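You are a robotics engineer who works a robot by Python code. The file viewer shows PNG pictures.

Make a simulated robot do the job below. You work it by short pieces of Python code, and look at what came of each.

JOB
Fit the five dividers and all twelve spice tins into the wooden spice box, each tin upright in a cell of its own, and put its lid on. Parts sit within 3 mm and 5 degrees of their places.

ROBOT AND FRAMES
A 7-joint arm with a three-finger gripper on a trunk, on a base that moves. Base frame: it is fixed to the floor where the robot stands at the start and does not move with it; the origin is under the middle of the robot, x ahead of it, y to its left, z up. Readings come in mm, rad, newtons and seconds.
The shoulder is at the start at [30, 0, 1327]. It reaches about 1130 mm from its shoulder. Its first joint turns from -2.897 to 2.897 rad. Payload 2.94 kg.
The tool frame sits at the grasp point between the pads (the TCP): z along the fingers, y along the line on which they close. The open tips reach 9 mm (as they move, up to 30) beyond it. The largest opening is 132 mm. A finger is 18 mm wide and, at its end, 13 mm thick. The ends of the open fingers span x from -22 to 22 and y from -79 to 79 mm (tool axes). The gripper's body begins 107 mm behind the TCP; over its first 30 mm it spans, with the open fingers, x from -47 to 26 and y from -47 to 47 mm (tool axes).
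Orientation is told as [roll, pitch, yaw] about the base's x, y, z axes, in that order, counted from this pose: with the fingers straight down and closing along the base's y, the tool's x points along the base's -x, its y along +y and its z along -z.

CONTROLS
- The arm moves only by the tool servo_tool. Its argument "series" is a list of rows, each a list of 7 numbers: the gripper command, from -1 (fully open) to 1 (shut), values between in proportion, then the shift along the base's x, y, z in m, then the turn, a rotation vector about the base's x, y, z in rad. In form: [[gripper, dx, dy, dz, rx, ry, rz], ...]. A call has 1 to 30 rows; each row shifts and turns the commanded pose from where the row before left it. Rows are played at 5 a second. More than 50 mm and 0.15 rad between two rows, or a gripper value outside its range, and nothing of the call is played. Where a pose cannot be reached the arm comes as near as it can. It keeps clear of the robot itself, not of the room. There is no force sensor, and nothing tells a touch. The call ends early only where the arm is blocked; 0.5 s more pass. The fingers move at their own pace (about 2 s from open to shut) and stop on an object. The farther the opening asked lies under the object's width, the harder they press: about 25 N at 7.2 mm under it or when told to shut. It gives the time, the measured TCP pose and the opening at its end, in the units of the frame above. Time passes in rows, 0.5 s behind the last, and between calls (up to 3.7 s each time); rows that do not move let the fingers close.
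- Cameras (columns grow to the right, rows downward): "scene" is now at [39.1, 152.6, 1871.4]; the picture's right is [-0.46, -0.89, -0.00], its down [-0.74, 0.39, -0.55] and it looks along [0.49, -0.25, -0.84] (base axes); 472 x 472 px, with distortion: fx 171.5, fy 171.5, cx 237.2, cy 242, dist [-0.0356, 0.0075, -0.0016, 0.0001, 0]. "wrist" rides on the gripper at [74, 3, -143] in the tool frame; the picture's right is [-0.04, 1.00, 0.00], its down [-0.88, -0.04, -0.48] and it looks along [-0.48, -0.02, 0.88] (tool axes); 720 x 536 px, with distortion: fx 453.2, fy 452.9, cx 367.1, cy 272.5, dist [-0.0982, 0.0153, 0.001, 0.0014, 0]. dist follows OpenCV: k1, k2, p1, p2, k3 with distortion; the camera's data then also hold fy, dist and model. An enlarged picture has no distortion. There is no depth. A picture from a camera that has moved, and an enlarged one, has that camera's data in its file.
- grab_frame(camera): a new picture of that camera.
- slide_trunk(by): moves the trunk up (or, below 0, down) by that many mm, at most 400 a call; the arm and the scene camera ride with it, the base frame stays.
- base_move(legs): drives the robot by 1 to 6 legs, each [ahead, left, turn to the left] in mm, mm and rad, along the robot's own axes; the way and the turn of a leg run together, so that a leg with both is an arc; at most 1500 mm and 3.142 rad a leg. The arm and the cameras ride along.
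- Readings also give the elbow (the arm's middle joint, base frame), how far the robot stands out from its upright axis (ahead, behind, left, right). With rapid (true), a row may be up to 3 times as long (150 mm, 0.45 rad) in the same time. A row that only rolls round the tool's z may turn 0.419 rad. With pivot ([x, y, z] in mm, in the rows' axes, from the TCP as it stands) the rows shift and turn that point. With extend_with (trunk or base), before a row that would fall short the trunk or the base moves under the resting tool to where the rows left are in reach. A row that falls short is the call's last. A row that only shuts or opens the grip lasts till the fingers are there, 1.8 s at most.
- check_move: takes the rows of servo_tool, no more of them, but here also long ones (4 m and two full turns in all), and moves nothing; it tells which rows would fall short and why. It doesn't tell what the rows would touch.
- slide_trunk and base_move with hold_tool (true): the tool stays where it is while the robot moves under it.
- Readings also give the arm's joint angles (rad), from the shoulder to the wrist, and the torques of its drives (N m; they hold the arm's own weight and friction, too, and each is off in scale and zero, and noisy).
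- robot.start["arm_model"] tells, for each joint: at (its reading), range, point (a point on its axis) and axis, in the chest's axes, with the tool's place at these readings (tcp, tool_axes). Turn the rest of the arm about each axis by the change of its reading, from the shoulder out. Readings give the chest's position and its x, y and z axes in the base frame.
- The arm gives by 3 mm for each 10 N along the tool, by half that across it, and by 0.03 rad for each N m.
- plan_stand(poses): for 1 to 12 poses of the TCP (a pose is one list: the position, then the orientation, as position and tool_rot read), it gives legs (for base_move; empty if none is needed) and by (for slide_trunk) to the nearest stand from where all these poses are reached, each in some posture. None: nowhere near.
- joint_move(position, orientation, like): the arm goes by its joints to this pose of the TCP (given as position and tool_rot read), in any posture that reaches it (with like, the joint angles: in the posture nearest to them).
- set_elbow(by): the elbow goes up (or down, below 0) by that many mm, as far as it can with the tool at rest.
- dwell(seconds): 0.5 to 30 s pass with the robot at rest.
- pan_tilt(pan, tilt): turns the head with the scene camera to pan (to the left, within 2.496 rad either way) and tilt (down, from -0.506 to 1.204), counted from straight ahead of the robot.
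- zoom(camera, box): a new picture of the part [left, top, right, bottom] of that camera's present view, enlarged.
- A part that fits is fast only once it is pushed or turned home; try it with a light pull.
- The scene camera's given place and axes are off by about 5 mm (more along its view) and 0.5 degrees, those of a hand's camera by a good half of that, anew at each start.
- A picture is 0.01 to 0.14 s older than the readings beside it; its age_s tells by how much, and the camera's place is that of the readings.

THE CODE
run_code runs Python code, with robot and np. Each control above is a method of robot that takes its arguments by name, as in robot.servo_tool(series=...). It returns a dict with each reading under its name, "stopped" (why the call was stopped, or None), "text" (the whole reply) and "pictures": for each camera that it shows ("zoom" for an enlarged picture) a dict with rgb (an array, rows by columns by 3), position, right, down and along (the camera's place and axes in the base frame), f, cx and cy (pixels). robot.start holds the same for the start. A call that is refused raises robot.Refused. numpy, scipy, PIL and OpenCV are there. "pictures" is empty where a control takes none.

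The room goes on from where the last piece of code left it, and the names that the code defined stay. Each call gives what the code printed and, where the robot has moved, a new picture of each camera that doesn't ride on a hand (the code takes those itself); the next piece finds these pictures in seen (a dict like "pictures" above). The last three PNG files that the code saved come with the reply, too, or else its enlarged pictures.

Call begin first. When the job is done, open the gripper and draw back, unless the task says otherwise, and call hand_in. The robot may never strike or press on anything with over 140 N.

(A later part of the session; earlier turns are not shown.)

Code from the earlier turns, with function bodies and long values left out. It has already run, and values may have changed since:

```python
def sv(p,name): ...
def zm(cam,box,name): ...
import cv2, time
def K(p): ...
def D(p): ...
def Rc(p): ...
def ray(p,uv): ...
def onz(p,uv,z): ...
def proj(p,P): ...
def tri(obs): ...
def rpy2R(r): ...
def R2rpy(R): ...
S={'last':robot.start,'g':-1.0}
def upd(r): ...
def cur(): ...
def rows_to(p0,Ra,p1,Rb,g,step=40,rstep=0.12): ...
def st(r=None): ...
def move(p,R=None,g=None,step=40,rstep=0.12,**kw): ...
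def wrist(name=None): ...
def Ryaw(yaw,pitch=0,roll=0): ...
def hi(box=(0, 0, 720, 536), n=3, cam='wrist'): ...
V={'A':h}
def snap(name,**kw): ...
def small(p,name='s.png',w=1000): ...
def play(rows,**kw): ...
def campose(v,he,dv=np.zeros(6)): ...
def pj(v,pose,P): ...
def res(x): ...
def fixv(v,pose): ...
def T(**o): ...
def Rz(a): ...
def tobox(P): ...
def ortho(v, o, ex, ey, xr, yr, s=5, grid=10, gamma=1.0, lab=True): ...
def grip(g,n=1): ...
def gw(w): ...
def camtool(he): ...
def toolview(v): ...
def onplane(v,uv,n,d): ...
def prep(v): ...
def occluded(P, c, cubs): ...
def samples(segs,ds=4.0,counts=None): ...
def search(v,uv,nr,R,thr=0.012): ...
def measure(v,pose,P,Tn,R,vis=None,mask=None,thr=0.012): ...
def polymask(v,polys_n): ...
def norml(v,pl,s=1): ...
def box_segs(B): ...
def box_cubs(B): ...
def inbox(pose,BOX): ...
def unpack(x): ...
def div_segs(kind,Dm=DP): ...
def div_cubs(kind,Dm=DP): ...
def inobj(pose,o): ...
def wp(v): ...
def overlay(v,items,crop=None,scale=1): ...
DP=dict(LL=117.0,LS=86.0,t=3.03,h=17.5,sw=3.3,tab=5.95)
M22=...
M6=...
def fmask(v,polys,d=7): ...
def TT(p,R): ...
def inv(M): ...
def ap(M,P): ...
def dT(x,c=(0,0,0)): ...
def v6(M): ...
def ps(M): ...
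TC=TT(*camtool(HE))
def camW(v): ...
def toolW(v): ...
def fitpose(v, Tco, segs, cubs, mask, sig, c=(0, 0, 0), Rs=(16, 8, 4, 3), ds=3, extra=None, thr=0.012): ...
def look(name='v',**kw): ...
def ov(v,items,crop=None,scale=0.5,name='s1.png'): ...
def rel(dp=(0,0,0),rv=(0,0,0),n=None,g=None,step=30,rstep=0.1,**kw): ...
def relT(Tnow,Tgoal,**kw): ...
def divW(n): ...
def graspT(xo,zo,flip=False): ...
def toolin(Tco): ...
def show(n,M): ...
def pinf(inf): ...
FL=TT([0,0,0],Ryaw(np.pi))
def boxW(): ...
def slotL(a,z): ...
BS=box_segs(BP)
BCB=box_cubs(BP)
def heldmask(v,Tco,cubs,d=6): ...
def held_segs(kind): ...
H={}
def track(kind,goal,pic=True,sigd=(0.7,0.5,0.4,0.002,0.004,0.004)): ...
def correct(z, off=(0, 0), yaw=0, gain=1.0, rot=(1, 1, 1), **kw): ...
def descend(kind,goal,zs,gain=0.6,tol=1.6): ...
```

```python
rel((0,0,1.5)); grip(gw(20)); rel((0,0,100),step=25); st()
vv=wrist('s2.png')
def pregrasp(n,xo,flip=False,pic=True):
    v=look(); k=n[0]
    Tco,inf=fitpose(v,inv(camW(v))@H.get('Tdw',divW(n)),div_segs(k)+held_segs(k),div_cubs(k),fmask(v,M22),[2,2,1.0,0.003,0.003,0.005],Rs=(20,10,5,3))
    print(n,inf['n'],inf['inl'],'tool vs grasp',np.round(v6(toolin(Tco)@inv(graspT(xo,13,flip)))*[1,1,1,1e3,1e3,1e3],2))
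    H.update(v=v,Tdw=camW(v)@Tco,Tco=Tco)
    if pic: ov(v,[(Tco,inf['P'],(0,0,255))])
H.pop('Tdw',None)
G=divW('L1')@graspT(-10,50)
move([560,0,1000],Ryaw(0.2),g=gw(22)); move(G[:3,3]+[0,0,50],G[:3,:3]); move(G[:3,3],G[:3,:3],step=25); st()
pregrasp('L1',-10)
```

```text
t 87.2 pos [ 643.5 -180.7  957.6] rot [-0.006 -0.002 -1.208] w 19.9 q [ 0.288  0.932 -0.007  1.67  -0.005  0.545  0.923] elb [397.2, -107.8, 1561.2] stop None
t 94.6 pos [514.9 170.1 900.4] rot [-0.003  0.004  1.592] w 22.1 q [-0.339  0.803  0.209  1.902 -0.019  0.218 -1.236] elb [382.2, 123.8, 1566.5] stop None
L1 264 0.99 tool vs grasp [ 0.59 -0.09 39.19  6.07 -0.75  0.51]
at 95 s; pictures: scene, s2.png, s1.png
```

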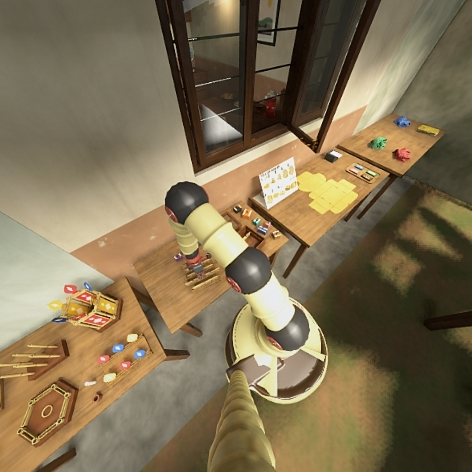

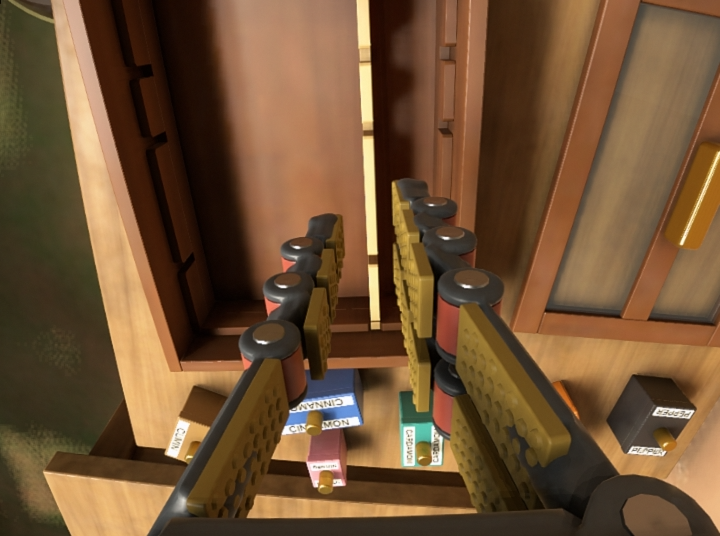

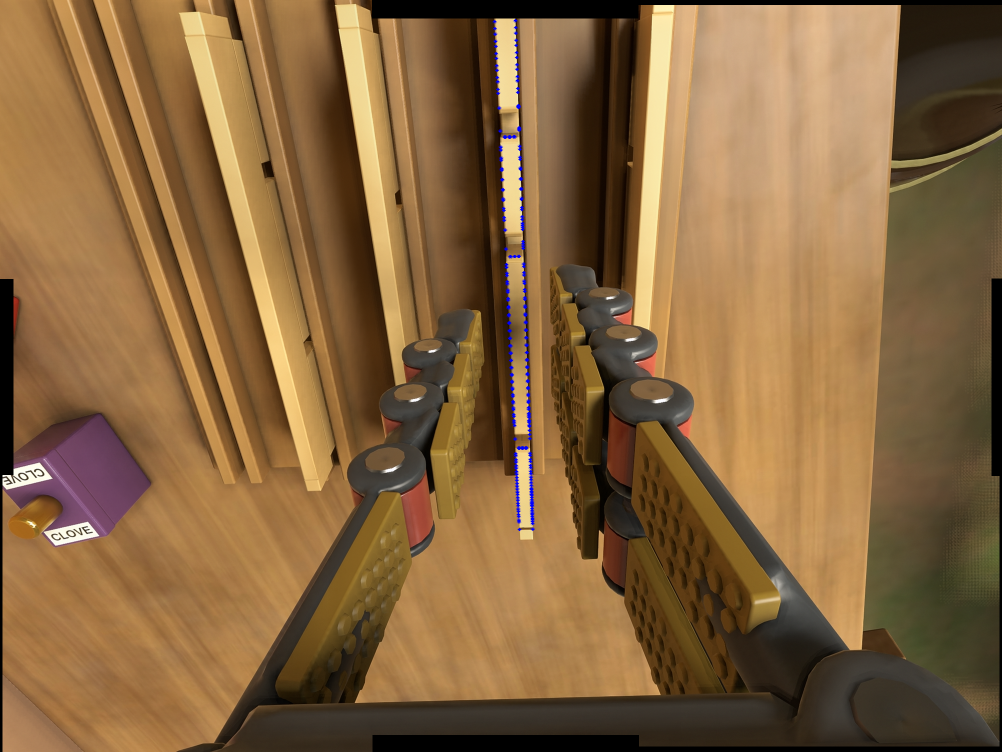

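```python
rel((0,0,70)); r=upd(robot.slide_trunk(by=-190,hold_tool=True)); print(r['text'])
move(G[:3,3],G[:3,:3],step=25); st()
pregrasp('L1',-10,pic=False)
```

```text
t: 100.1
position: [514.5, 169.3, 970.2]
tool_rot: [-0.005, 0.004, 1.592]
width: 22.1
joint angles: [-0.339, 0.36, 0.082, 2.009, -0.007, 0.682, -1.248]
joint torques: [-0.95, -32.29, -14.64, -7.89, -0.37, 0.06, -0.19]
elbow: [228.3, 70.9, 1533.9]
trunk travel left (down, up): [-201.0, 339.0]
robot x, y, heading: [-2.1, -1.3, -0.003]
stands out: [577.0, 270.0, 277.0, 270.0]
chest position: [5.3, 2.8, 1140.4]
chest axes: [[1.0, 0.0, -0.0043], [0.0, 1.0, -0.0022], [0.0043, 0.0022, 1.0]]
head pan, tilt: [-0.476, 0.99]
t 101.1 pos [513.1 171.7 899.4] rot [ 0.005 -0.001  1.592] w 22.1 q [-0.339  0.45   0.152  1.995  0.003  0.545 -1.255] elb [277.8, 84.5, 1500.6] stop None
L1 268 0.75 tool vs grasp [-0.78 -1.51 40.59 -2.72  4.71  0.68]
at 102 s; pictures: scene, 342_zoom.png, 343_zoom.png, 344_zoom.png
```

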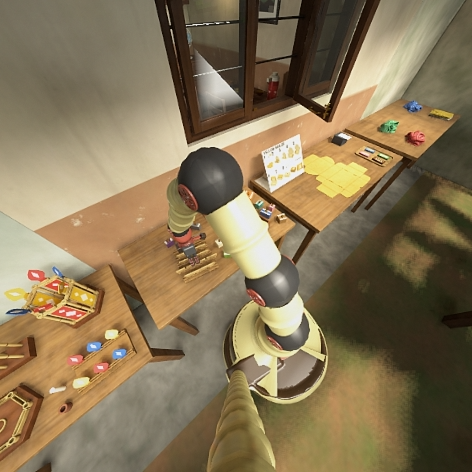

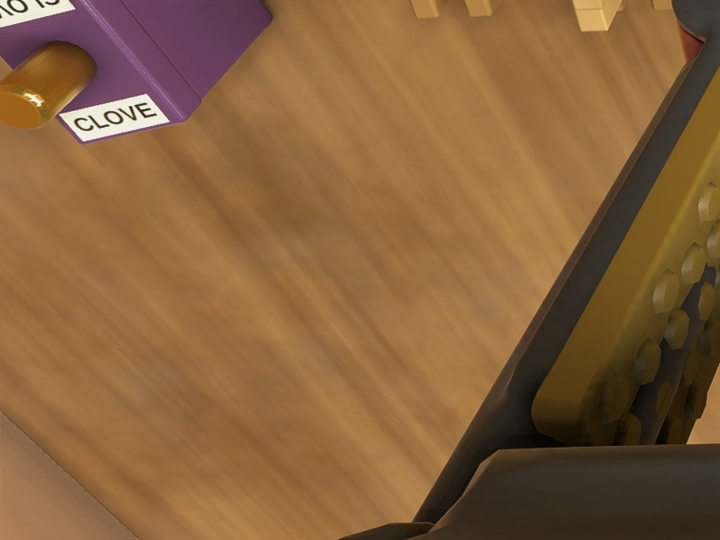

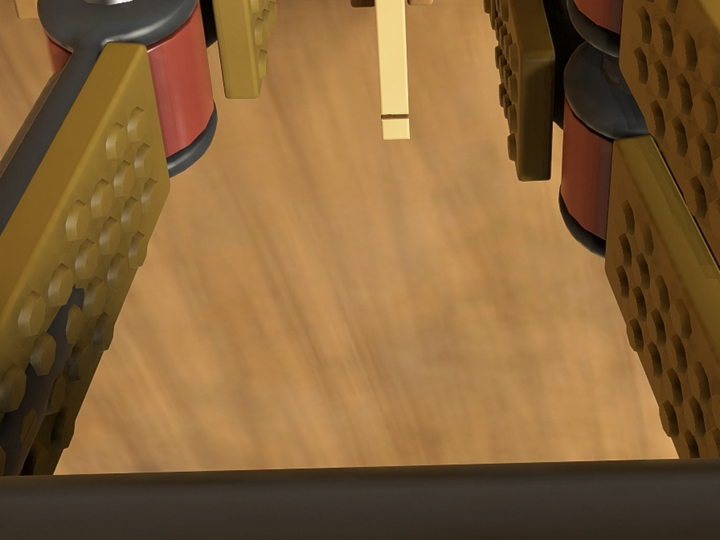

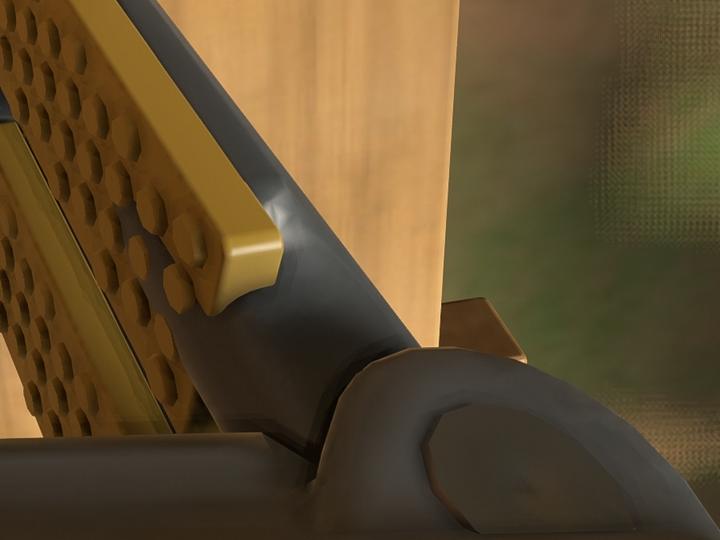

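```python
def take(n,xo,flip=False):
    k=n[0]
    relT(toolW(H['v']),H['Tdw']@graspT(xo,20,flip),step=15); pregrasp(n,xo,flip,pic=False)
    relT(toolW(H['v']),H['Tdw']@graspT(xo,13,flip),step=15); pregrasp(n,xo,flip,pic=False)
    e=v6(toolin(H['Tco'])@inv(graspT(xo,13,flip)))
    if abs(e[1])>0.9:
        relT(toolW(H['v']),H['Tdw']@graspT(xo,13,flip),step=15); pregrasp(n,xo,flip,pic=False)
    Tdt=TC@H['Tco']; Tdt[1,3]=-0.25
    grip(1); upd(robot.dwell(seconds=0.5)); st()
    rel((0,0,20),n=3); rel((0,0,70),n=3)
    v=look()
    Tcd,inf=fitpose(v,inv(TC)@Tdt,held_segs(k),div_cubs(k),fmask(v,M6),[1,1,0.5,0.002,0.004,0.005],Rs=(14,8,5,3)); pinf(inf)
    H['Tdt']=TC@Tcd; show('in tool',H['Tdt']@FL); st()
    ov(v,[(Tcd,inf['P'],(0,0,255))])
take('L1',-10)
```

```text
L1 268 0.9 tool vs grasp [ 1.54  0.02  6.66 -2.05  6.3  -0.24]
L1 269 0.7 tool vs grasp [ 1.17  0.24  1.99  6.61 11.25  0.66]
t 105.8 pos [514.3 172.5 859.3] rot [-0.002  0.007  1.592] w 6.1 q [-0.344  0.51   0.188  1.974 -0.014  0.464 -1.236] elb [298.4, 97.7, 1480.5] stop None
{'n': 108, 'nvis': 192, 'med': 0.18, 'inl': 0.98, 'x': array([ 0.5068, -0.2104,  0.9085,  0.    , -0.0003,  0.0007])}
in tool [ 9.35 -0.05 14.09] [-0.0066  0.0116 -0.    ]
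t 108.4 pos [514.5 172.1 949.7] rot [-0.002  0.007  1.592] w 6.1 q [-0.342  0.375  0.127  1.988 -0.01   0.646 -1.241] elb [244.3, 79.0, 1525.6] stop None
at 108 s; pictures: scene, s1.png
```

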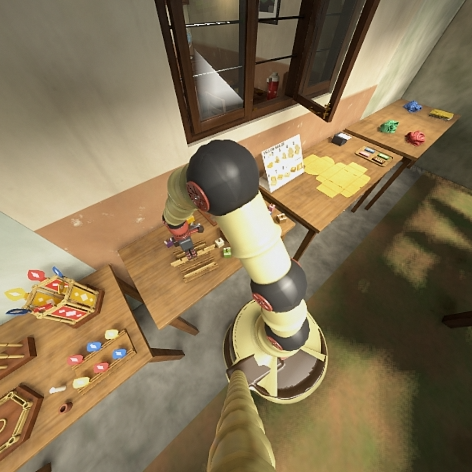

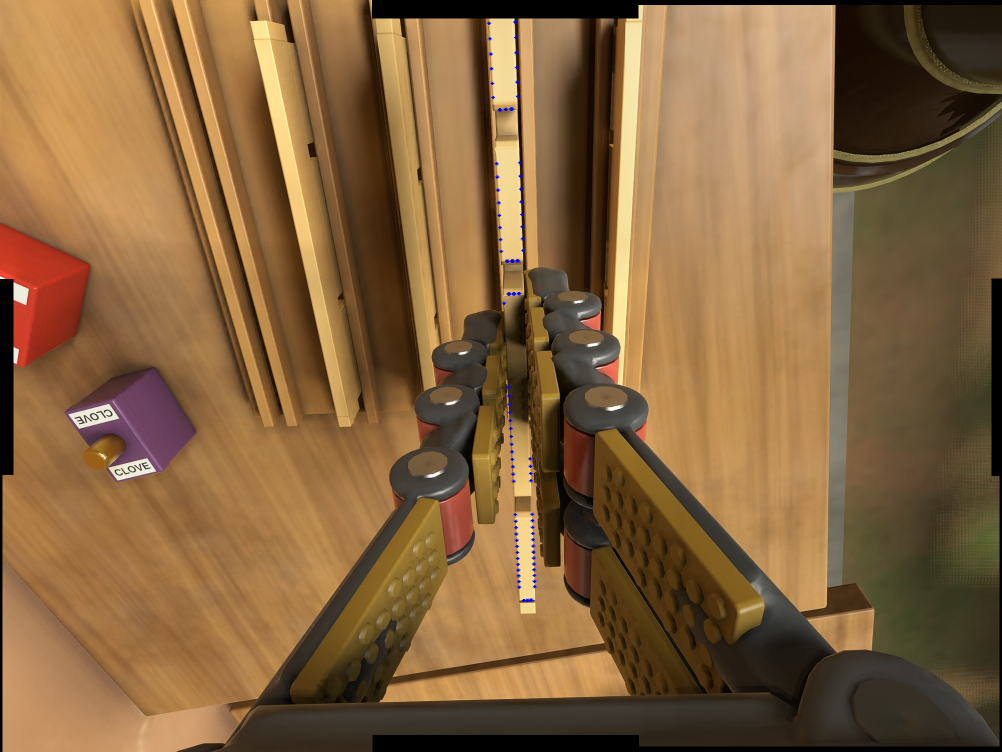

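```python
POL={'on':False}
def search(v,uv,nr,R,thr=0.012):
    ks=np.arange(-R,R+0.01,0.5); tg=np.c_[-nr[:,1],nr[:,0]]; prof=0
    for s_ in (-3,-1.5,0,1.5,3):
        q=(uv+s_*tg)[:,None,:]+ks[None,:,None]*nr[:,None,:]
        prof=prof+cv2.remap(v['lg'],q[...,0].astype(np.float32),q[...,1].astype(np.float32),cv2.INTER_LINEAR)/5
    k=ks[1:-1]
    if POL['on']:
        pe=np.exp(prof[...,1:]).mean(2)/150; g=(pe[:,2:]-pe[:,:-2]).clip(0,None)
    else: g=np.linalg.norm(prof[:,2:]-prof[:,:-2],axis=2)/np.sqrt(3)
    pk=np.zeros_like(g,bool); pk[:,1:-1]=(g[:,1:-1]>=g[:,:-2])&(g[:,1:-1]>=g[:,2:])
    sc_=g*pk*np.exp(-0.5*(k/(0.7*R))**2); j=sc_.argmax(1).clip(1,len(k)-2); i=np.arange(len(uv))
    a,b,c=g[i,j-1],g[i,j],g[i,j+1]; off=0.25*(a-c)/np.minimum(a-2*b+c,-1e-9)
    return k[j]+off.clip(-.5,.5),(b>thr)&pk[i,j]
def held_segs(kind):
    L=DP['LL'] if kind=='L' else DP['LS']; t=2.95; s=[]
    if kind=='L':
        pcs=[(-L,-111.1),(-109.7,-69.8),(-60.2,10.2),(19.8,48.2),(57.8,109.7),(111.1,L)]
    else: pcs=[(-L,L)]
    for a,b in pcs:
        if b-a>8: s+=[((a+1,-t,0),(b-1,-t,0)),((b-1,t,0),(a+1,t,0))]
        for r_ in range(3): s+=[((b,-t+.9+.1*r_,0),(b,t-.9,0)),((a,t-.9,0),(a,-t+.9+.1*r_,0))]
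    return s
def fitdiv(v,Tco,kind,mask,sig,Rs):
    POL['on']=True
    try: return fitpose(v,Tco,held_segs(kind),div_cubs(kind),mask,sig,Rs=Rs)
    finally: POL['on']=False
v=V['v']
for z0,p0 in ((13,0),(15,0.0),(14,-0.01)):
    Tcd,inf=fitdiv(v,inv(TC)@TT([9,-0.2,z0],np.eye(3))@dT(np.r_[0,0,0,0,p0,0])@inv(FL),'L',fmask(v,M6),[2,1,2,0.002,0.01,0.005],(14,8,5,3)); pinf(inf); show('in tool',TC@Tcd@FL)
ortho(fixv(v,ps(inv(Tcd))),[0,0,0],[1,0,0],[0,1,0],(-122,80),(-8,8),s=8,grid=5).save('s2.png')
```

```text
{'n': 106, 'nvis': 224, 'med': 0.17, 'inl': 1.0, 'x': array([ 0.4582, -0.1549, -0.7644,  0.    , -0.0141,  0.0003])}
in tool [ 9.46 -0.05 13.76] [ 0.      0.0141 -0.0003]
{'n': 106, 'nvis': 224, 'med': 0.17, 'inl': 1.0, 'x': array([ 0.4504, -0.1544,  1.2077,  0.    , -0.014 ,  0.0003])}
in tool [ 9.45 -0.05 13.79] [ 0.      0.014  -0.0003]
{'n': 106, 'nvis': 224, 'med': 0.17, 'inl': 1.0, 'x': array([ 0.4404, -0.1536,  0.174 ,  0.    , -0.0237,  0.0003])}
in tool [ 9.44 -0.05 13.83] [ 0.      0.0137 -0.0003]
at 108 s; pictures: s2.png
```

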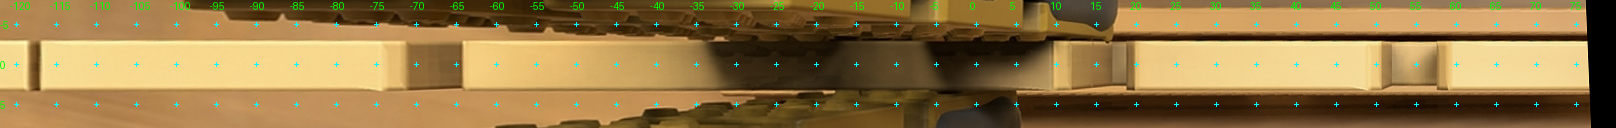

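```python
def coarse_div(v,Tco,kind,sig=(2,2,0.015)):
    prep(v); L=DP['LL'] if kind=='L' else DP['LS']
    pcs=[(-L,-111.1),(-109.7,-69.8),(-60.2,10.2),(19.8,48.2),(57.8,109.7),(111.1,L)] if kind=='L' else [(-L,L)]
    E=np.array([[a,1] for a,b in pcs]+[[b,-1] for a,b in pcs])
    pose=ps(inv(Tco)); xs=np.arange(-L-25,L+25,0.1)
    B_=np.mean([cv2.remap(np.exp(v['lg'][...,1]),*pj(v,pose,np.c_[xs,xs*0+y,xs*0]).astype(np.float32).T[:,None,:],cv2.INTER_LINEAR)[0] for y in (-1.2,0,1.2)],0)
    uv=pj(v,pose,np.c_[xs,xs*0,xs*0]); ui=np.round(uv).astype(int); ok=(ui[:,1]>45)&(ui[:,1]<v['ok'].shape[0]-115)
    from scipy.ndimage import gaussian_filter1d
    g=gaussian_filter1d(B_,3.5,order=1)*ok; g=np.tanh(g/3)
    c=pose[0]; dx,dz,dp=np.meshgrid(np.arange(-3,3.01,.1)*sig[0],np.arange(-3,3.01,.1)*sig[1],np.arange(-3,3.01,.1)*sig[2],indexing='ij'); sc_=0
    for x_,sg in E:
        X_=x_+dx; Z_=dz-dp*x_; xi=c[0]+(X_-c[0])*c[2]/(c[2]-Z_); sc_=sc_+sg*np.interp(xi,xs,g)
    sc_=sc_-0.06*((dx/sig[0])**2+(dz/sig[1])**2+(dp/sig[2])**2); j=np.unravel_index(sc_.argmax(),sc_.shape)
    return Tco@dT(np.r_[dx[j],0,dz[j],0,dp[j],0]),sc_[j]
T0=inv(TC)@TT([9,-0.1,13],np.eye(3))@inv(FL)
T1,sc_=coarse_div(v,T0,'L'); print(sc_); show('coarse',TC@T1@FL)
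Tcd,inf=fitdiv(v,T1,'L',fmask(v,M6),[1,1,1,0.002,0.005,0.005],(4,3)); pinf(inf); show('in tool',TC@Tcd@FL)
ortho(fixv(v,ps(inv(Tcd))),[0,0,0],[1,0,0],[0,1,0],(-122,80),(-8,8),s=8,grid=5).save('s2.png')
```

```text
6.40484822781808
coarse [10.8 -0.1 10.2] [-0.    -0.021 -0.   ]
{'n': 138, 'nvis': 224, 'med': 0.43, 'inl': 0.91, 'x': array([-0.087 , -0.1164, -0.3256, -0.    ,  0.0012,  0.001 ])}
in tool [10.71  0.02 10.52] [-0.     -0.0222 -0.001 ]
at 108 s; pictures: s2.png
```

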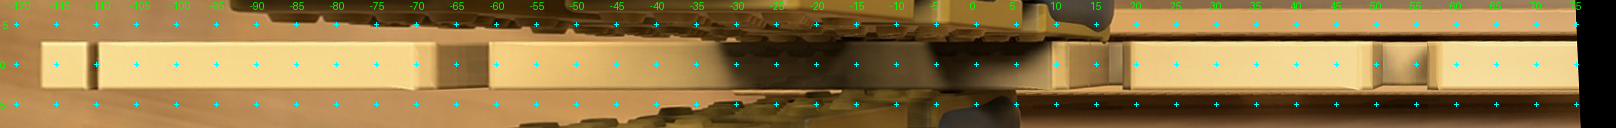

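```python
def edges1d(v,Tco,L=117):
    from scipy.ndimage import gaussian_filter1d
    from scipy.signal import find_peaks
    pose=ps(inv(Tco)); xs=np.arange(-L-10,80,0.05)
    B_=np.mean([cv2.remap(np.exp(v['lg'][...,1]),*pj(v,pose,np.c_[xs,xs*0+y,xs*0]).astype(np.float32).T[:,None,:],cv2.INTER_LINEAR)[0] for y in (-1.2,0,1.2)],0)
    g=gaussian_filter1d(B_,3,order=1); i,_=find_peaks(abs(g),height=1.0,distance=8)
    return [(round(float(xs[j]),2),round(float(g[j]),1)) for j in i]
print(edges1d(H['v'] if False else v,Tcd))
for it in range(2):
    Tcd,inf=fitdiv(v,Tcd,'L',fmask(v,M6),[5,1,5,0.002,0.03,0.005],(5,4,3)); pinf(inf); show('in tool',TC@Tcd@FL)
print(edges1d(v,Tcd))
z_=zm('scene',[165,225,225,285],'s1.png')
```

```text
[(-116.85, 5.4), (-111.1, -8.3), (-109.75, 10.4), (-69.8, -1.3), (-67.5, -4.1), (-60.9, 8.7), (-31.85, -1.8), (-31.25, -1.7), (-5.3, -1.5), (6.6, 1.0), (8.0, 1.1), (8.75, 1.5), (9.45, 4.9), (11.55, -2.8), (16.6, 2.9), (18.2, -3.4), (19.3, 7.4), (48.25, -1.1), (49.45, -6.0), (50.85, 3.3), (51.4, 1.2), (54.9, -1.7), (55.5, -1.7), (56.55, 4.5), (57.55, 3.3), (58.2, 2.0), (75.2, -24.0), (78.7, -1.5)]
{'n': 135, 'nvis': 224, 'med': 0.41, 'inl': 0.95, 'x': array([-0.3296,  0.0029, -0.0106, -0.    , -0.0028, -0.0001])}
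in tool [10.38  0.01 10.53] [-0.     -0.0193 -0.001 ]
{'n': 135, 'nvis': 224, 'med': 0.41, 'inl': 0.96, 'x': array([ 0.0019,  0.0005,  0.0066, -0.    , -0.0001,  0.    ])}
in tool [10.38  0.01 10.52] [-0.     -0.0193 -0.001 ]
[(-116.9, 5.4), (-111.15, -8.2), (-109.8, 10.4), (-69.65, -1.3), (-67.35, -4.1), (-60.7, 8.7), (-31.6, -1.8), (-30.95, -1.7), (-4.95, -1.5), (6.9, 1.0), (8.35, 1.1), (9.1, 1.5), (9.8, 4.9), (11.9, -2.8), (16.9, 2.9), (18.55, -3.4), (19.65, 7.3), (48.55, -1.1), (49.8, -6.1), (51.15, 3.3), (51.7, 1.2), (54.7, -1.2), (55.25, -1.7), (55.8, -1.7), (56.9, 4.5), (57.85, 3.3), (58.55, 2.0), (75.5, -24.0), (79.0, -1.5)]
at 108 s; pictures: s1.png
```

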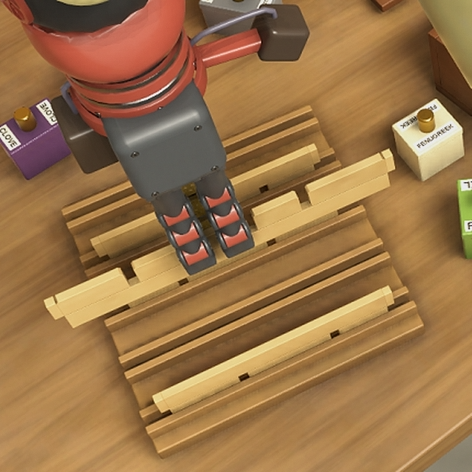

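```python
H['Tdt']=TC@Tcd
def track(kind,goal,pic=True,sigd=(0.7,0.5,0.5,0.002,0.005,0.004)):
    v=look()
    Tcd,inf=fitdiv(v,inv(TC)@H['Tdt'],kind,fmask(v,M6),sigd,(7,4,3))
    Tcb,infb=fitpose(v,inv(camW(v))@boxW(),BS,BCB+H.get('occ',[]),fmask(v,M6)|heldmask(v,Tcd,div_cubs(kind)),[3,3,3,0.005,0.005,0.008],c=(0,0,860),Rs=(20,10,5,3))
    E=inv(goal)@inv(Tcb)@Tcd
    H.update(v=v,Tcd=Tcd,Tcb=Tcb,E=E,goal=goal,Tdt=TC@Tcd)
    print('fit',inf['n'],inf['inl'],infb['n'],infb['inl'],'inhand',np.round(v6(TC@Tcd@FL)*[1,1,1,1e3,1e3,1e3],1),'ERR',np.round(v6(E)*[1,1,1,1e3,1e3,1e3],2),'rd',S['last']['position'])
    ov(v,[(Tcd,inf['P'],(0,0,255)),(Tcb,infb['P'],(0,255,0))],scale=0.4)
    return E
H['occ']=[((37,-117,811),(43,117,847))]
Gt=boxW()@slotL(-28,875.5+36+15)@inv(H['Tdt'])
move([540,0,990],Ryaw(0.2),step=30); move(Gt[:3,3]+[0,0,30],Gt[:3,:3],step=30); move(Gt[:3,3],Gt[:3,:3]); st()
g=slotL(-28,847)
track('L',g); correct(52,step=10); track('L',g); correct(51,gain=0.7); track('L',g)
ortho(fixv(H['v'],ps(inv(H['Tcd']))),[0,0,0],[1,0,0],[0,1,0],(-122,80),(-8,8),s=8,grid=5).save('s2.png')
```

```text
t 115.3 pos [ 577.6 -205.7  937.8] rot [-0.004  0.022 -1.202] w 6.1 q [0.368 0.504 0.148 1.756 0.024 0.747 0.817] elb [290.6, -103.4, 1487.7] stop None
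fit 139 0.87 650 0.93 inhand [ 10.4  -0.3  10.1  -0.  -17.3  -1.7] ERR [ 0.75  1.32 79.74  6.02 -5.34  6.58] rd [578.0, -205.9, 936.7]
fit 141 0.89 640 0.91 inhand [ 10.4  -0.3  10.1  -0.  -16.3  -1.7] ERR [-1.56  0.86 52.93  1.01 -0.67 -2.28] rd [578.2, -208.4, 909.7]
fit 142 0.88 645 0.91 inhand [ 10.4  -0.3  10.1   0.  -15.9  -1.7] ERR [ 0.23  0.09 51.18  0.76 -0.99 -2.32] rd [579.8, -205.0, 908.0]
at 118 s; pictures: scene, s1.png, s2.png
```

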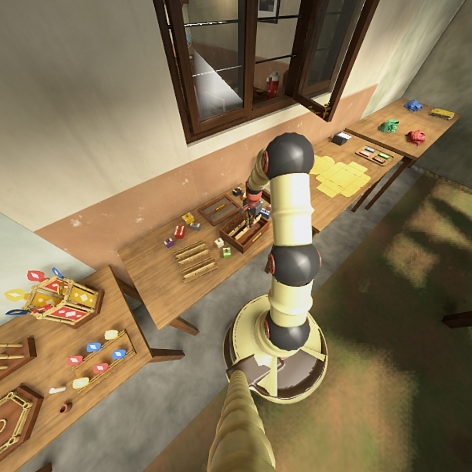

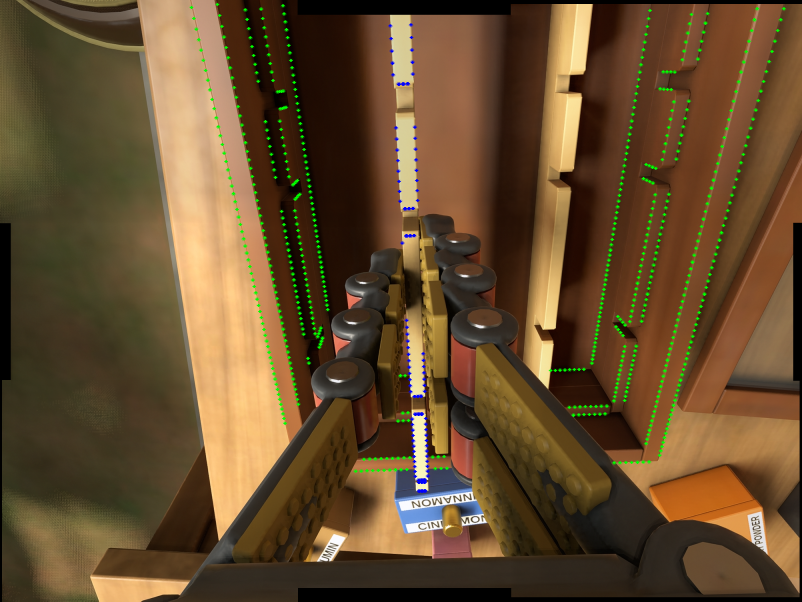

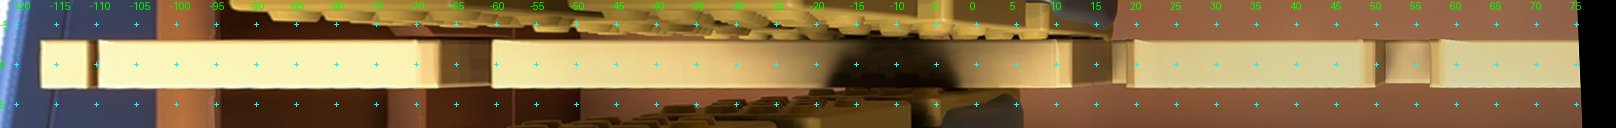

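```python
descend('L',g,[41,30,21,13,4])
```

```text
fit 142 0.87 648 0.86 inhand [ 10.5  -0.3   9.9   0.  -14.8  -1.8] ERR [ 0.58 -0.09 41.05  1.43 -1.88 -1.5 ] rd [579.7, -205.3, 897.4]
   tq [0.03, -40.19, -15.99, -7.63, -0.09, 0.15, -0.08]
fit 142 0.87 638 0.9 inhand [ 10.5  -0.3   9.9   0.  -14.5  -1.8] ERR [ 0.35 -0.46 30.56 -3.78  2.92 -2.42] rd [579.7, -204.6, 887.4]
   tq [-1.33, -39.47, -15.05, -6.97, -0.04, 0.77, -0.03]
fit 142 0.87 618 0.9 inhand [ 10.5  -0.3   9.8   0.  -14.3  -1.8] ERR [ 0.2   0.16 20.84 -3.68  2.25 -2.38] rd [580.2, -205.6, 878.5]
   tq [-0.29, -40.75, -16.78, -7.02, -0.23, 0.17, -0.14]
fit 142 0.89 598 0.9 inhand [ 10.5  -0.2   9.8   0.  -13.6  -0.8] ERR [-0.5   0.   13.34  0.35 -3.04  1.72] rd [579.3, -206.0, 870.0]
   tq [-1.03, -42.05, -16.58, -7.92, -0.28, 0.17, -0.13]
fit 143 0.9 546 0.87 inhand [ 10.5  -0.2   9.7   0.  -12.4  -0.4] ERR [-0.04  0.08  3.7   0.7  -4.11  1.34] rd [579.4, -206.8, 860.4]
   tq [-1.17, -41.78, -16.99, -6.59, -0.36, 0.13, -0.06]
at 125 s; pictures: scene, s1.png
```

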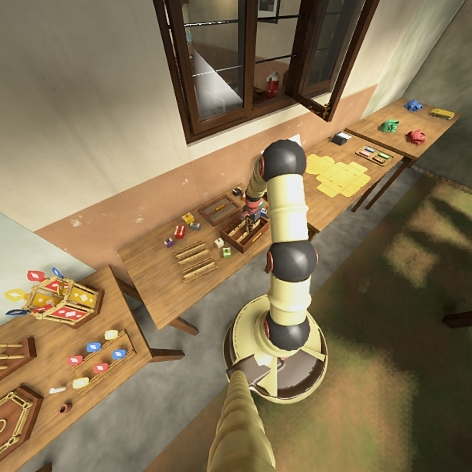

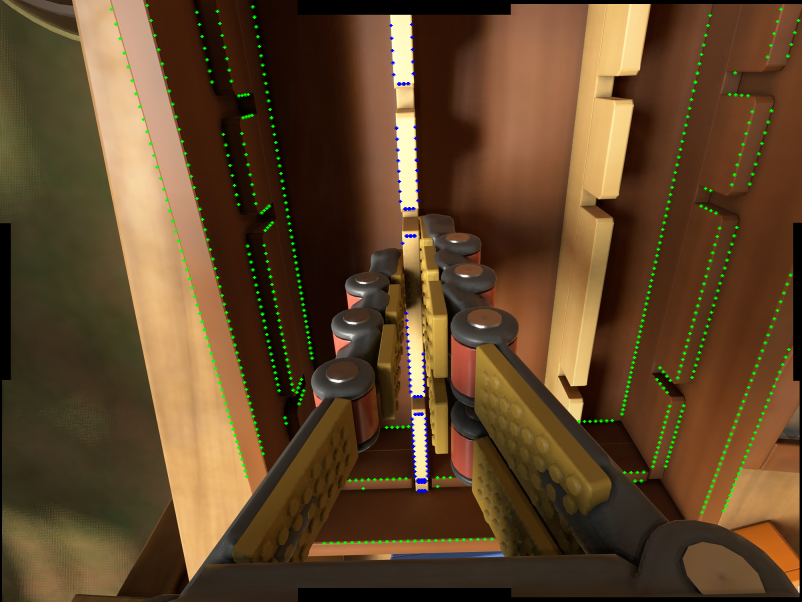

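```python
def seat(kind,g,w=20):
    correct(0,gain=0.5,step=3); track(kind,g); print(S['last']['joint torques'])
    rel((0,0,-2)); track(kind,g); print(S['last']['joint torques'])
    if abs(H['E'][2,3])<1.2:
        rel((0,0,1.5)); grip(gw(w)); rel((0,0,100),step=25); st(); return True
    print('NOT HOME'); return False
def pregrasp(n,xo,flip=False,pic=True):
    v=look(); k=n[0]; T0=inv(camW(v))@divW(n); m=fmask(v,M22)
    T1,_=fitdiv(v,T0,k,m,[0.01,3,0.01,0.002,1e-5,0.006],(30,15,8))
    T1,sc_=coarse_div(v,T1,k,sig=(2,2,0.002))
    Tco,inf=fitdiv(v,T1,k,m,[1,1,1,0.002,0.002,0.005],(5,3))
    print(n,inf['n'],inf['inl'],round(sc_,1),'world shift',np.round(v6(inv(T0)@Tco)[:3],1),'tool vs grasp',np.round(v6(toolin(Tco)@inv(graspT(xo,13,flip)))*[1,1,1,1e3,1e3,1e3],2))
    H.update(v=v,Tdw=camW(v)@Tco,Tco=Tco)
    ov(v,[(Tco,inf['P'],(0,0,255))],scale=0.4)
if seat('L',g):
    wrist('s2.png')
    G=divW('S2')@graspT(6,50)
    move([560,0,980],Ryaw(-1.4),g=gw(22)); move(G[:3,3]+[0,0,50],G[:3,:3]); move(G[:3,3],G[:3,:3],step=25); st()
    pregrasp('S2',6)
```

```text
fit 143 0.92 545 0.86 inhand [ 10.5  -0.2   9.6   0.1 -13.8  -0.4] ERR [ 0.27 -0.25  0.38  0.04  2.78  0.96] rd [579.6, -205.4, 857.3]
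[-0.29, -39.64, -16.2, -6.32, -0.28, 0.3, -0.25]
fit 143 0.87 541 0.85 inhand [ 10.6  -0.2   9.6   0.  -18.2  -0.7] ERR [-0.21 -0.02 -0.15  0.64  7.2   1.73] rd [579.5, -206.9, 857.0]
[-0.34, -37.33, -16.27, -7.16, -0.29, -0.06, -0.04]
t 130.3 pos [ 579.1 -207.8  956.6] rot [ 0.002  0.014 -1.209] w 19.9 q [0.368 0.469 0.157 1.745 0.017 0.773 0.827] elb [276.4, -97.4, 1495.4] stop None
t 135.3 pos [562.1 167.6 901.1] rot [ 0.003  0.001 -1.55 ] w 22.3 q [-0.304  0.447  0.262  1.803  0.     0.623  1.855] elb [290.4, 80.4, 1484.0] stop None
S2 130 0.99 2.0 world shift [ 0.6 -1.5 -0.2] tool vs grasp [-3.44 -1.58 37.61 -0.51 -0.56 -0.61]
at 136 s; pictures: scene, s2.png, s1.png
```

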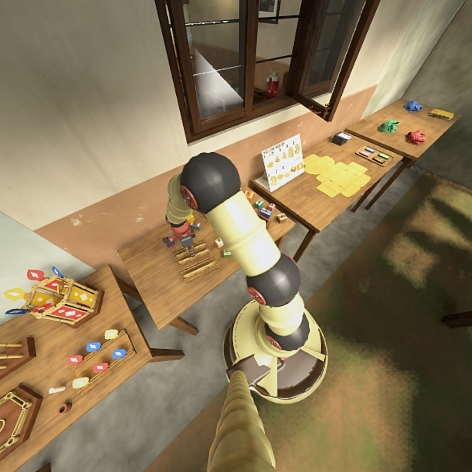

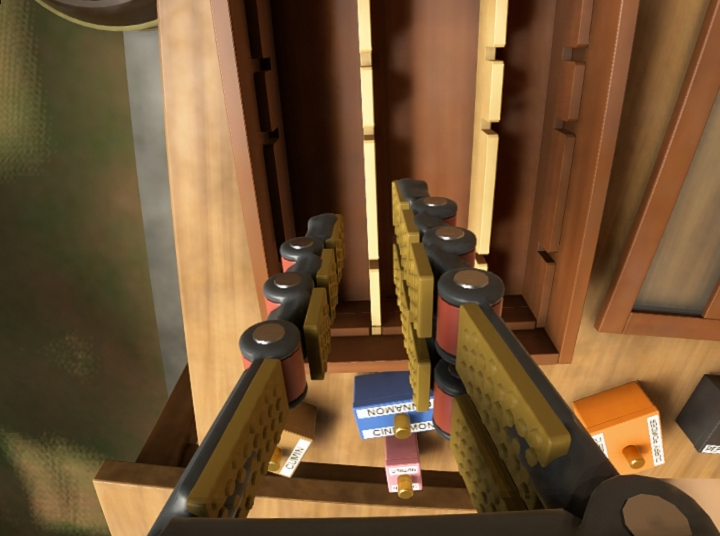

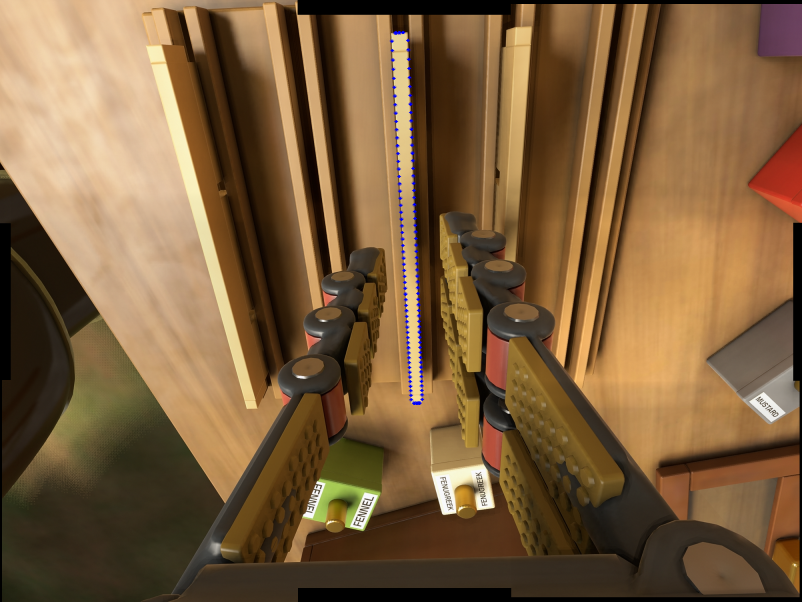

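```python
def take(n,xo,flip=False):
    k=n[0]
    relT(toolW(H['v']),H['Tdw']@graspT(xo,20,flip),step=15); pregrasp(n,xo,flip)
    relT(toolW(H['v']),H['Tdw']@graspT(xo,13,flip),step=15); pregrasp(n,xo,flip)
    for it in range(2):
        e=v6(toolin(H['Tco'])@inv(graspT(xo,13,flip)))
        if abs(e[1])>0.9 or abs(e[0])>2:
            rel(0.7*((H['Tdw']@graspT(xo,13,flip))[:3,3]-toolW(H['v'])[:3,3])); pregrasp(n,xo,flip)
    Tdt=TC@H['Tco']; Tdt[1,3]=-0.25
    grip(1); upd(robot.dwell(seconds=0.5)); st()
    rel((0,0,20),n=3); rel((0,0,70),n=3)
    v=look()
    T1,sc_=coarse_div(v,inv(TC)@Tdt,k,sig=(1,1,0.003))
    Tcd,inf=fitdiv(v,T1,k,fmask(v,M6),[1,1,1,0.002,0.002,0.005],(10,5,3)); pinf(inf)
    H['Tdt']=TC@Tcd; show('in tool',H['Tdt']@FL); st()
    ov(v,[(Tcd,inf['P'],(0,0,255))],scale=0.4)
take('S2',6)
```

```text
S2 130 1.0 2.0 world shift [ 1.3 -0.4  0.5] tool vs grasp [-0.01  0.22  5.28 -0.69  0.86 -0.71]
S2 130 1.0 2.0 world shift [ 0.3 -1.5 -0.4] tool vs grasp [-0.02  0.11  0.58 -2.24 -0.72 -0.64]
t 140.0 pos [558.6 169.9 861.2] rot [ 0.002 -0.001 -1.55 ] w 6.2 q [-0.309  0.496  0.295  1.789 -0.002  0.557  1.862] elb [309.2, 90.6, 1461.8] stop None
{'n': 99, 'nvis': 130, 'med': 0.39, 'inl': 0.97, 'x': array([ 0.4346,  0.062 ,  0.5935, -0.    ,  0.0007,  0.0004])}
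in tool [-5.44 -0.31 12.99] [ 0.0022 -0.0014 -0.001 ]
t 142.8 pos [560.5 170.6 952.6] rot [ 0.002 -0.001 -1.55 ] w 6.2 q [-0.309  0.377  0.234  1.801 -0.002  0.724  1.861] elb [262.9, 72.3, 1504.5] stop None
at 143 s; pictures: scene, s1.png
```

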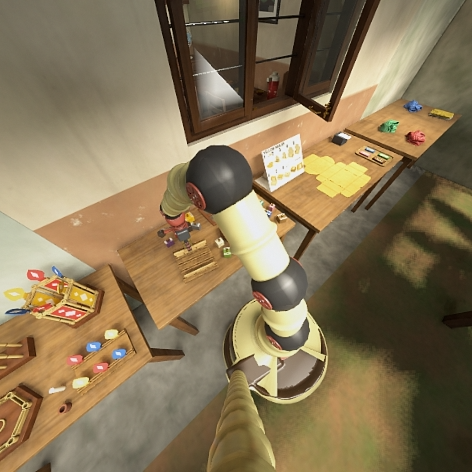

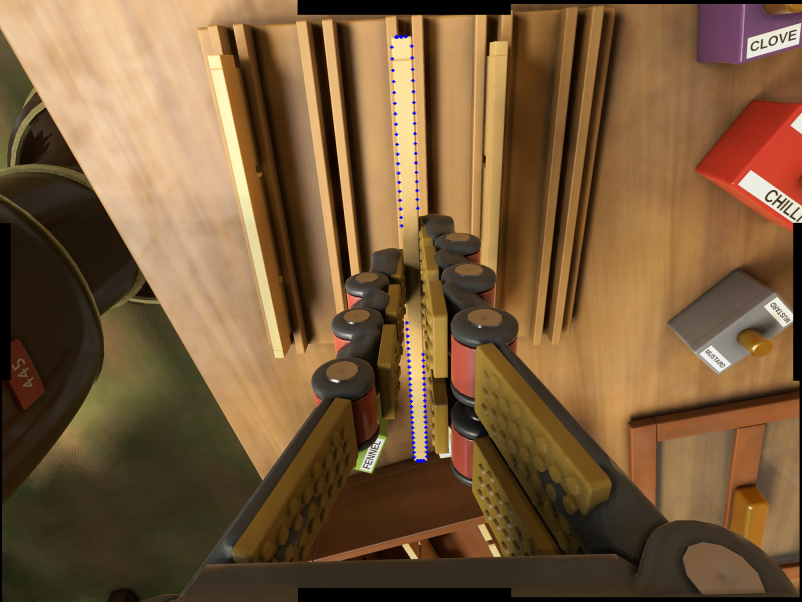

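```python
H['occ']=[((37,-117,811),(43,117,847)),((-31,-117,811),(-25,117,847))]
def slotS(b,z): return TT([0,b,z],np.eye(3))
def over(b):
    Gt=boxW()@slotS(b,875.5+36+15)@inv(H['Tdt'])
    move([570,0,985],Ryaw(-2.0),step=30); move(Gt[:3,3]+[0,0,30],Gt[:3,:3],step=30); move(Gt[:3,3],Gt[:3,:3]); st()
    g=slotS(b,847)
    track('S',g); correct(52,step=10); track('S',g); correct(51,gain=0.7); track('S',g)
    return g
track.__defaults__=(True,(0.7,0.5,0.5,0.002,0.002,0.004))
g=over(15)
ortho(fixv(H['v'],ps(inv(H['Tcd']))),[0,0,0],[1,0,0],[0,1,0],(-92,92),(-8,8),s=8,grid=5).save('s2.png')
```

```text
t 147.6 pos [ 600.6 -168.9  939.8] rot [ 0.002 -0.002 -2.779] w 6.2 q [ 0.288  0.456  0.251  1.674 -0.003  0.756  2.492] elb [293.7, -77.9, 1482.4] stop None
fit 88 1.0 951 0.85 inhand [-5.7 -0.2 13.1  2.2 -0.9 -1. ] ERR [-0.98  1.75 78.39  0.17  2.77  0.41] rd [601.1, -169.0, 939.5]
fit 89 0.99 940 0.8 inhand [-5.5 -0.2 12.9  2.2 -0.8 -0.9] ERR [-0.24 -1.48 52.18  0.75  2.26  0.36] rd [603.3, -171.9, 912.1]
fit 89 1.0 942 0.78 inhand [-5.5 -0.2 12.9  2.2 -0.5 -0.9] ERR [-0.65 -0.68 51.44 -0.25  2.77  1.13] rd [602.8, -171.0, 911.4]
at 151 s; pictures: scene, s1.png, s2.png
```

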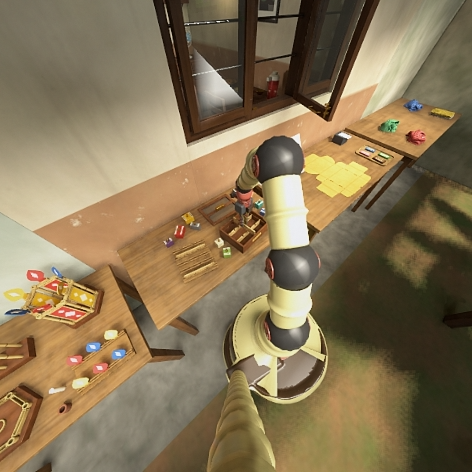

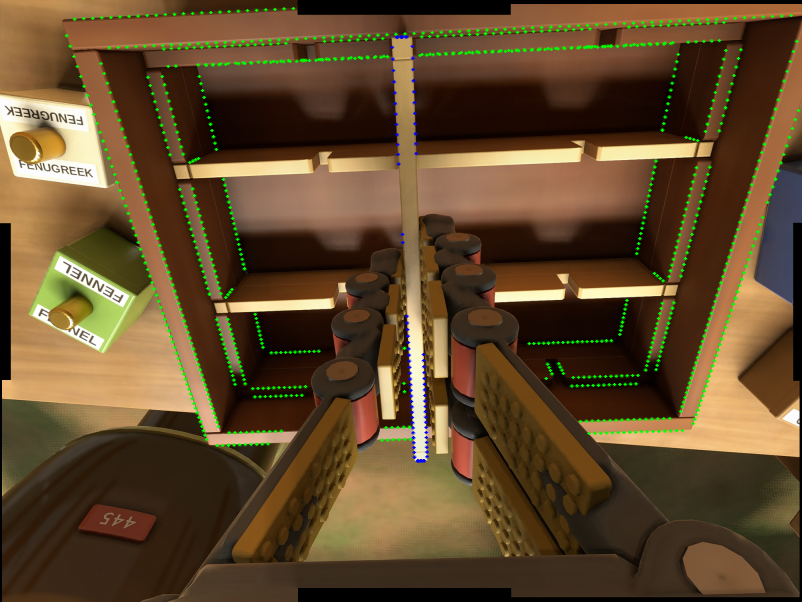

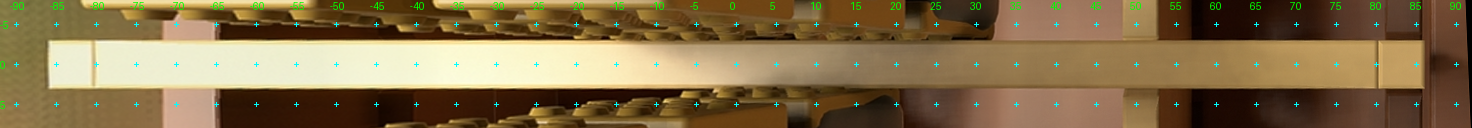

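```python
if descend('S',g,[50,40,30,21,13,4]): seat('S',g); wrist('s2.png')
```

```text
fit 88 1.0 926 0.81 inhand [-5.5 -0.2 12.9  2.2 -0.2 -0.9] ERR [  0.13  -0.15  49.67   1.03 -10.33   0.16] rd [603.5, -170.9, 910.9]
   tq [-0.05, -40.51, -17.42, -7.71, -0.36, 0.04, -0.23]
fit 92 1.0 918 0.76 inhand [-5.5 -0.2 12.8  2.2  0.1 -0.8] ERR [ 0.06 -0.08 40.74 -4.42 -2.98  0.33] rd [603.0, -169.6, 900.7]
   tq [-0.51, -39.58, -16.72, -7.85, -0.27, 0.15, -0.05]
fit 90 1.0 905 0.72 inhand [-5.5 -0.2 12.9  2.3  0.6 -0.9] ERR [-0.2   0.53 29.3   2.99  3.45  0.06] rd [603.4, -170.2, 888.9]
   tq [-0.87, -40.5, -16.86, -7.95, -0.2, 0.18, -0.12]
fit 96 1.0 872 0.71 inhand [-5.6 -0.2 12.9  2.3  1.  -0.8] ERR [-0.75 -0.35 20.56  3.32  2.73  0.01] rd [602.0, -170.8, 882.4]
   tq [-0.33, -40.51, -17.06, -7.95, -0.32, 0.17, -0.21]
fit 98 1.0 851 0.7 inhand [-5.9 -0.2 13.   2.3  1.6 -0.5] ERR [-0.34 -0.4  13.34 -1.81 -2.86 -0.61] rd [602.9, -169.8, 873.4]
   tq [-1.11, -40.82, -16.75, -8.22, -0.34, 0.0, -0.23]
fit 100 1.0 802 0.71 inhand [-5.8 -0.1 13.   2.3  2.  -0.4] ERR [-0.26  0.36  4.46 -3.44 -1.91  0.47] rd [601.4, -169.6, 864.8]
   tq [-1.18, -41.19, -17.55, -8.34, -0.27, 0.17, -0.14]
fit 102 0.99 770 0.74 inhand [-5.5 -0.1 12.7  2.3  2.1 -0.4] ERR [-0.12 -0.33  0.99 -2.96 -1.2   0.3 ] rd [603.2, -170.1, 860.7]
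[-0.29, -40.56, -16.38, -7.85, -0.24, 0.08, -0.05]
fit 102 1.0 773 0.73 inhand [-5.5 -0.1 12.6  2.3  2.4 -0.5] ERR [-0.12 -0.34  1.02 -2.72 -1.49  0.38] rd [603.3, -170.1, 860.7]
[-1.27, -35.5, -14.56, -7.92, -0.2, -0.53, -0.09]
t 163.5 pos [ 601.7 -171.7  959.3] rot [ 0.006 -0.001 -2.781] w 19.9 q [ 0.291  0.428  0.251  1.66  -0.005  0.796  2.491] elb [282.0, -75.6, 1487.8] stop None
at 163 s; pictures: scene, s1.png, s2.png
```

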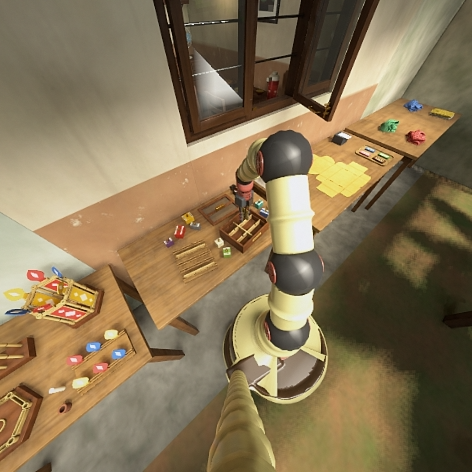

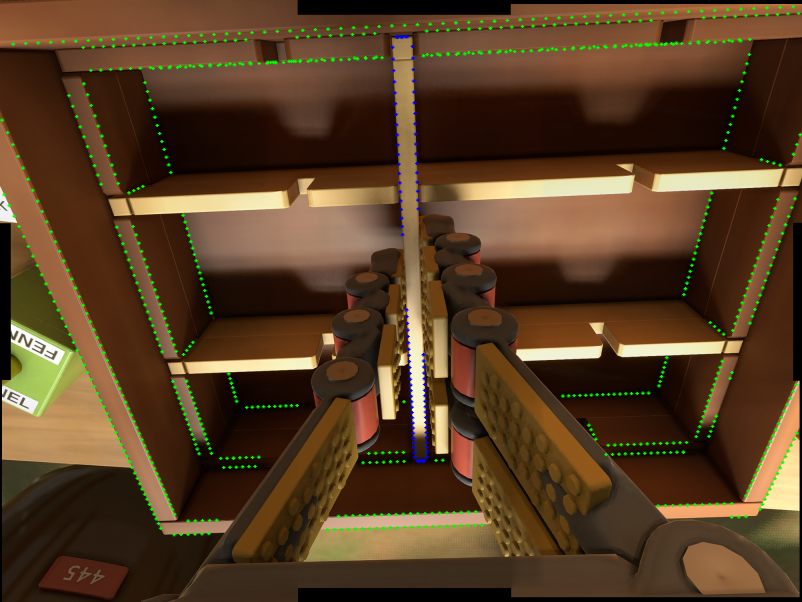

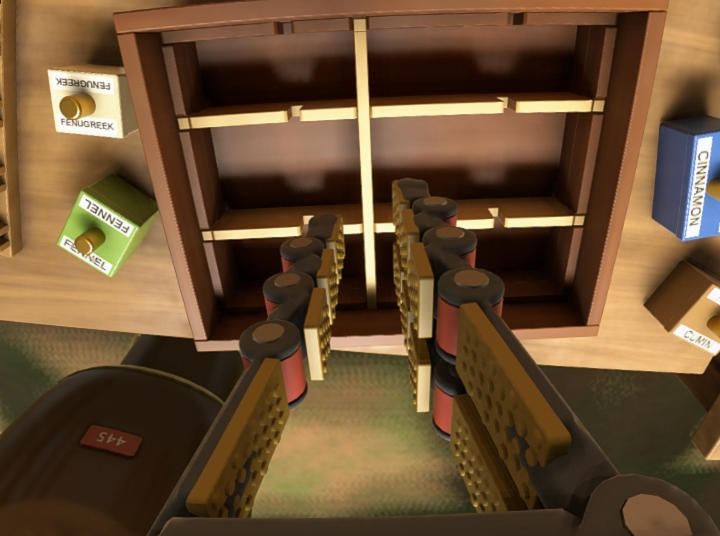

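```python
H['occ'].append(((-86,12,811),(86,18,847)))
def fetchS(n):
    G=divW(n)@graspT(6,50)
    move([590,-100,985],Ryaw(-1.4),g=gw(22),rstep=0.14); move([580,30,985],Ryaw(0.1),rstep=0.14); move(G[:3,3]+[0,0,50],G[:3,:3],rstep=0.14); move(G[:3,3],G[:3,:3],step=25); st()
    pregrasp(n,6)
fetchS('S3')
```

```text
t 172.9 pos [606.7 154.7 900.2] rot [-0.001  0.002  1.593] w 22.1 q [-0.264  0.471  0.349  1.627  0.     0.688 -1.33 ] elb [314.3, 74.9, 1465.4] stop None
S3 130 1.0 2.0 world shift [-1.   0.8  0.7] tool vs grasp [ 1.7   0.18 36.47  0.55 -1.6   0.46]
at 173 s; pictures: scene, s1.png
```

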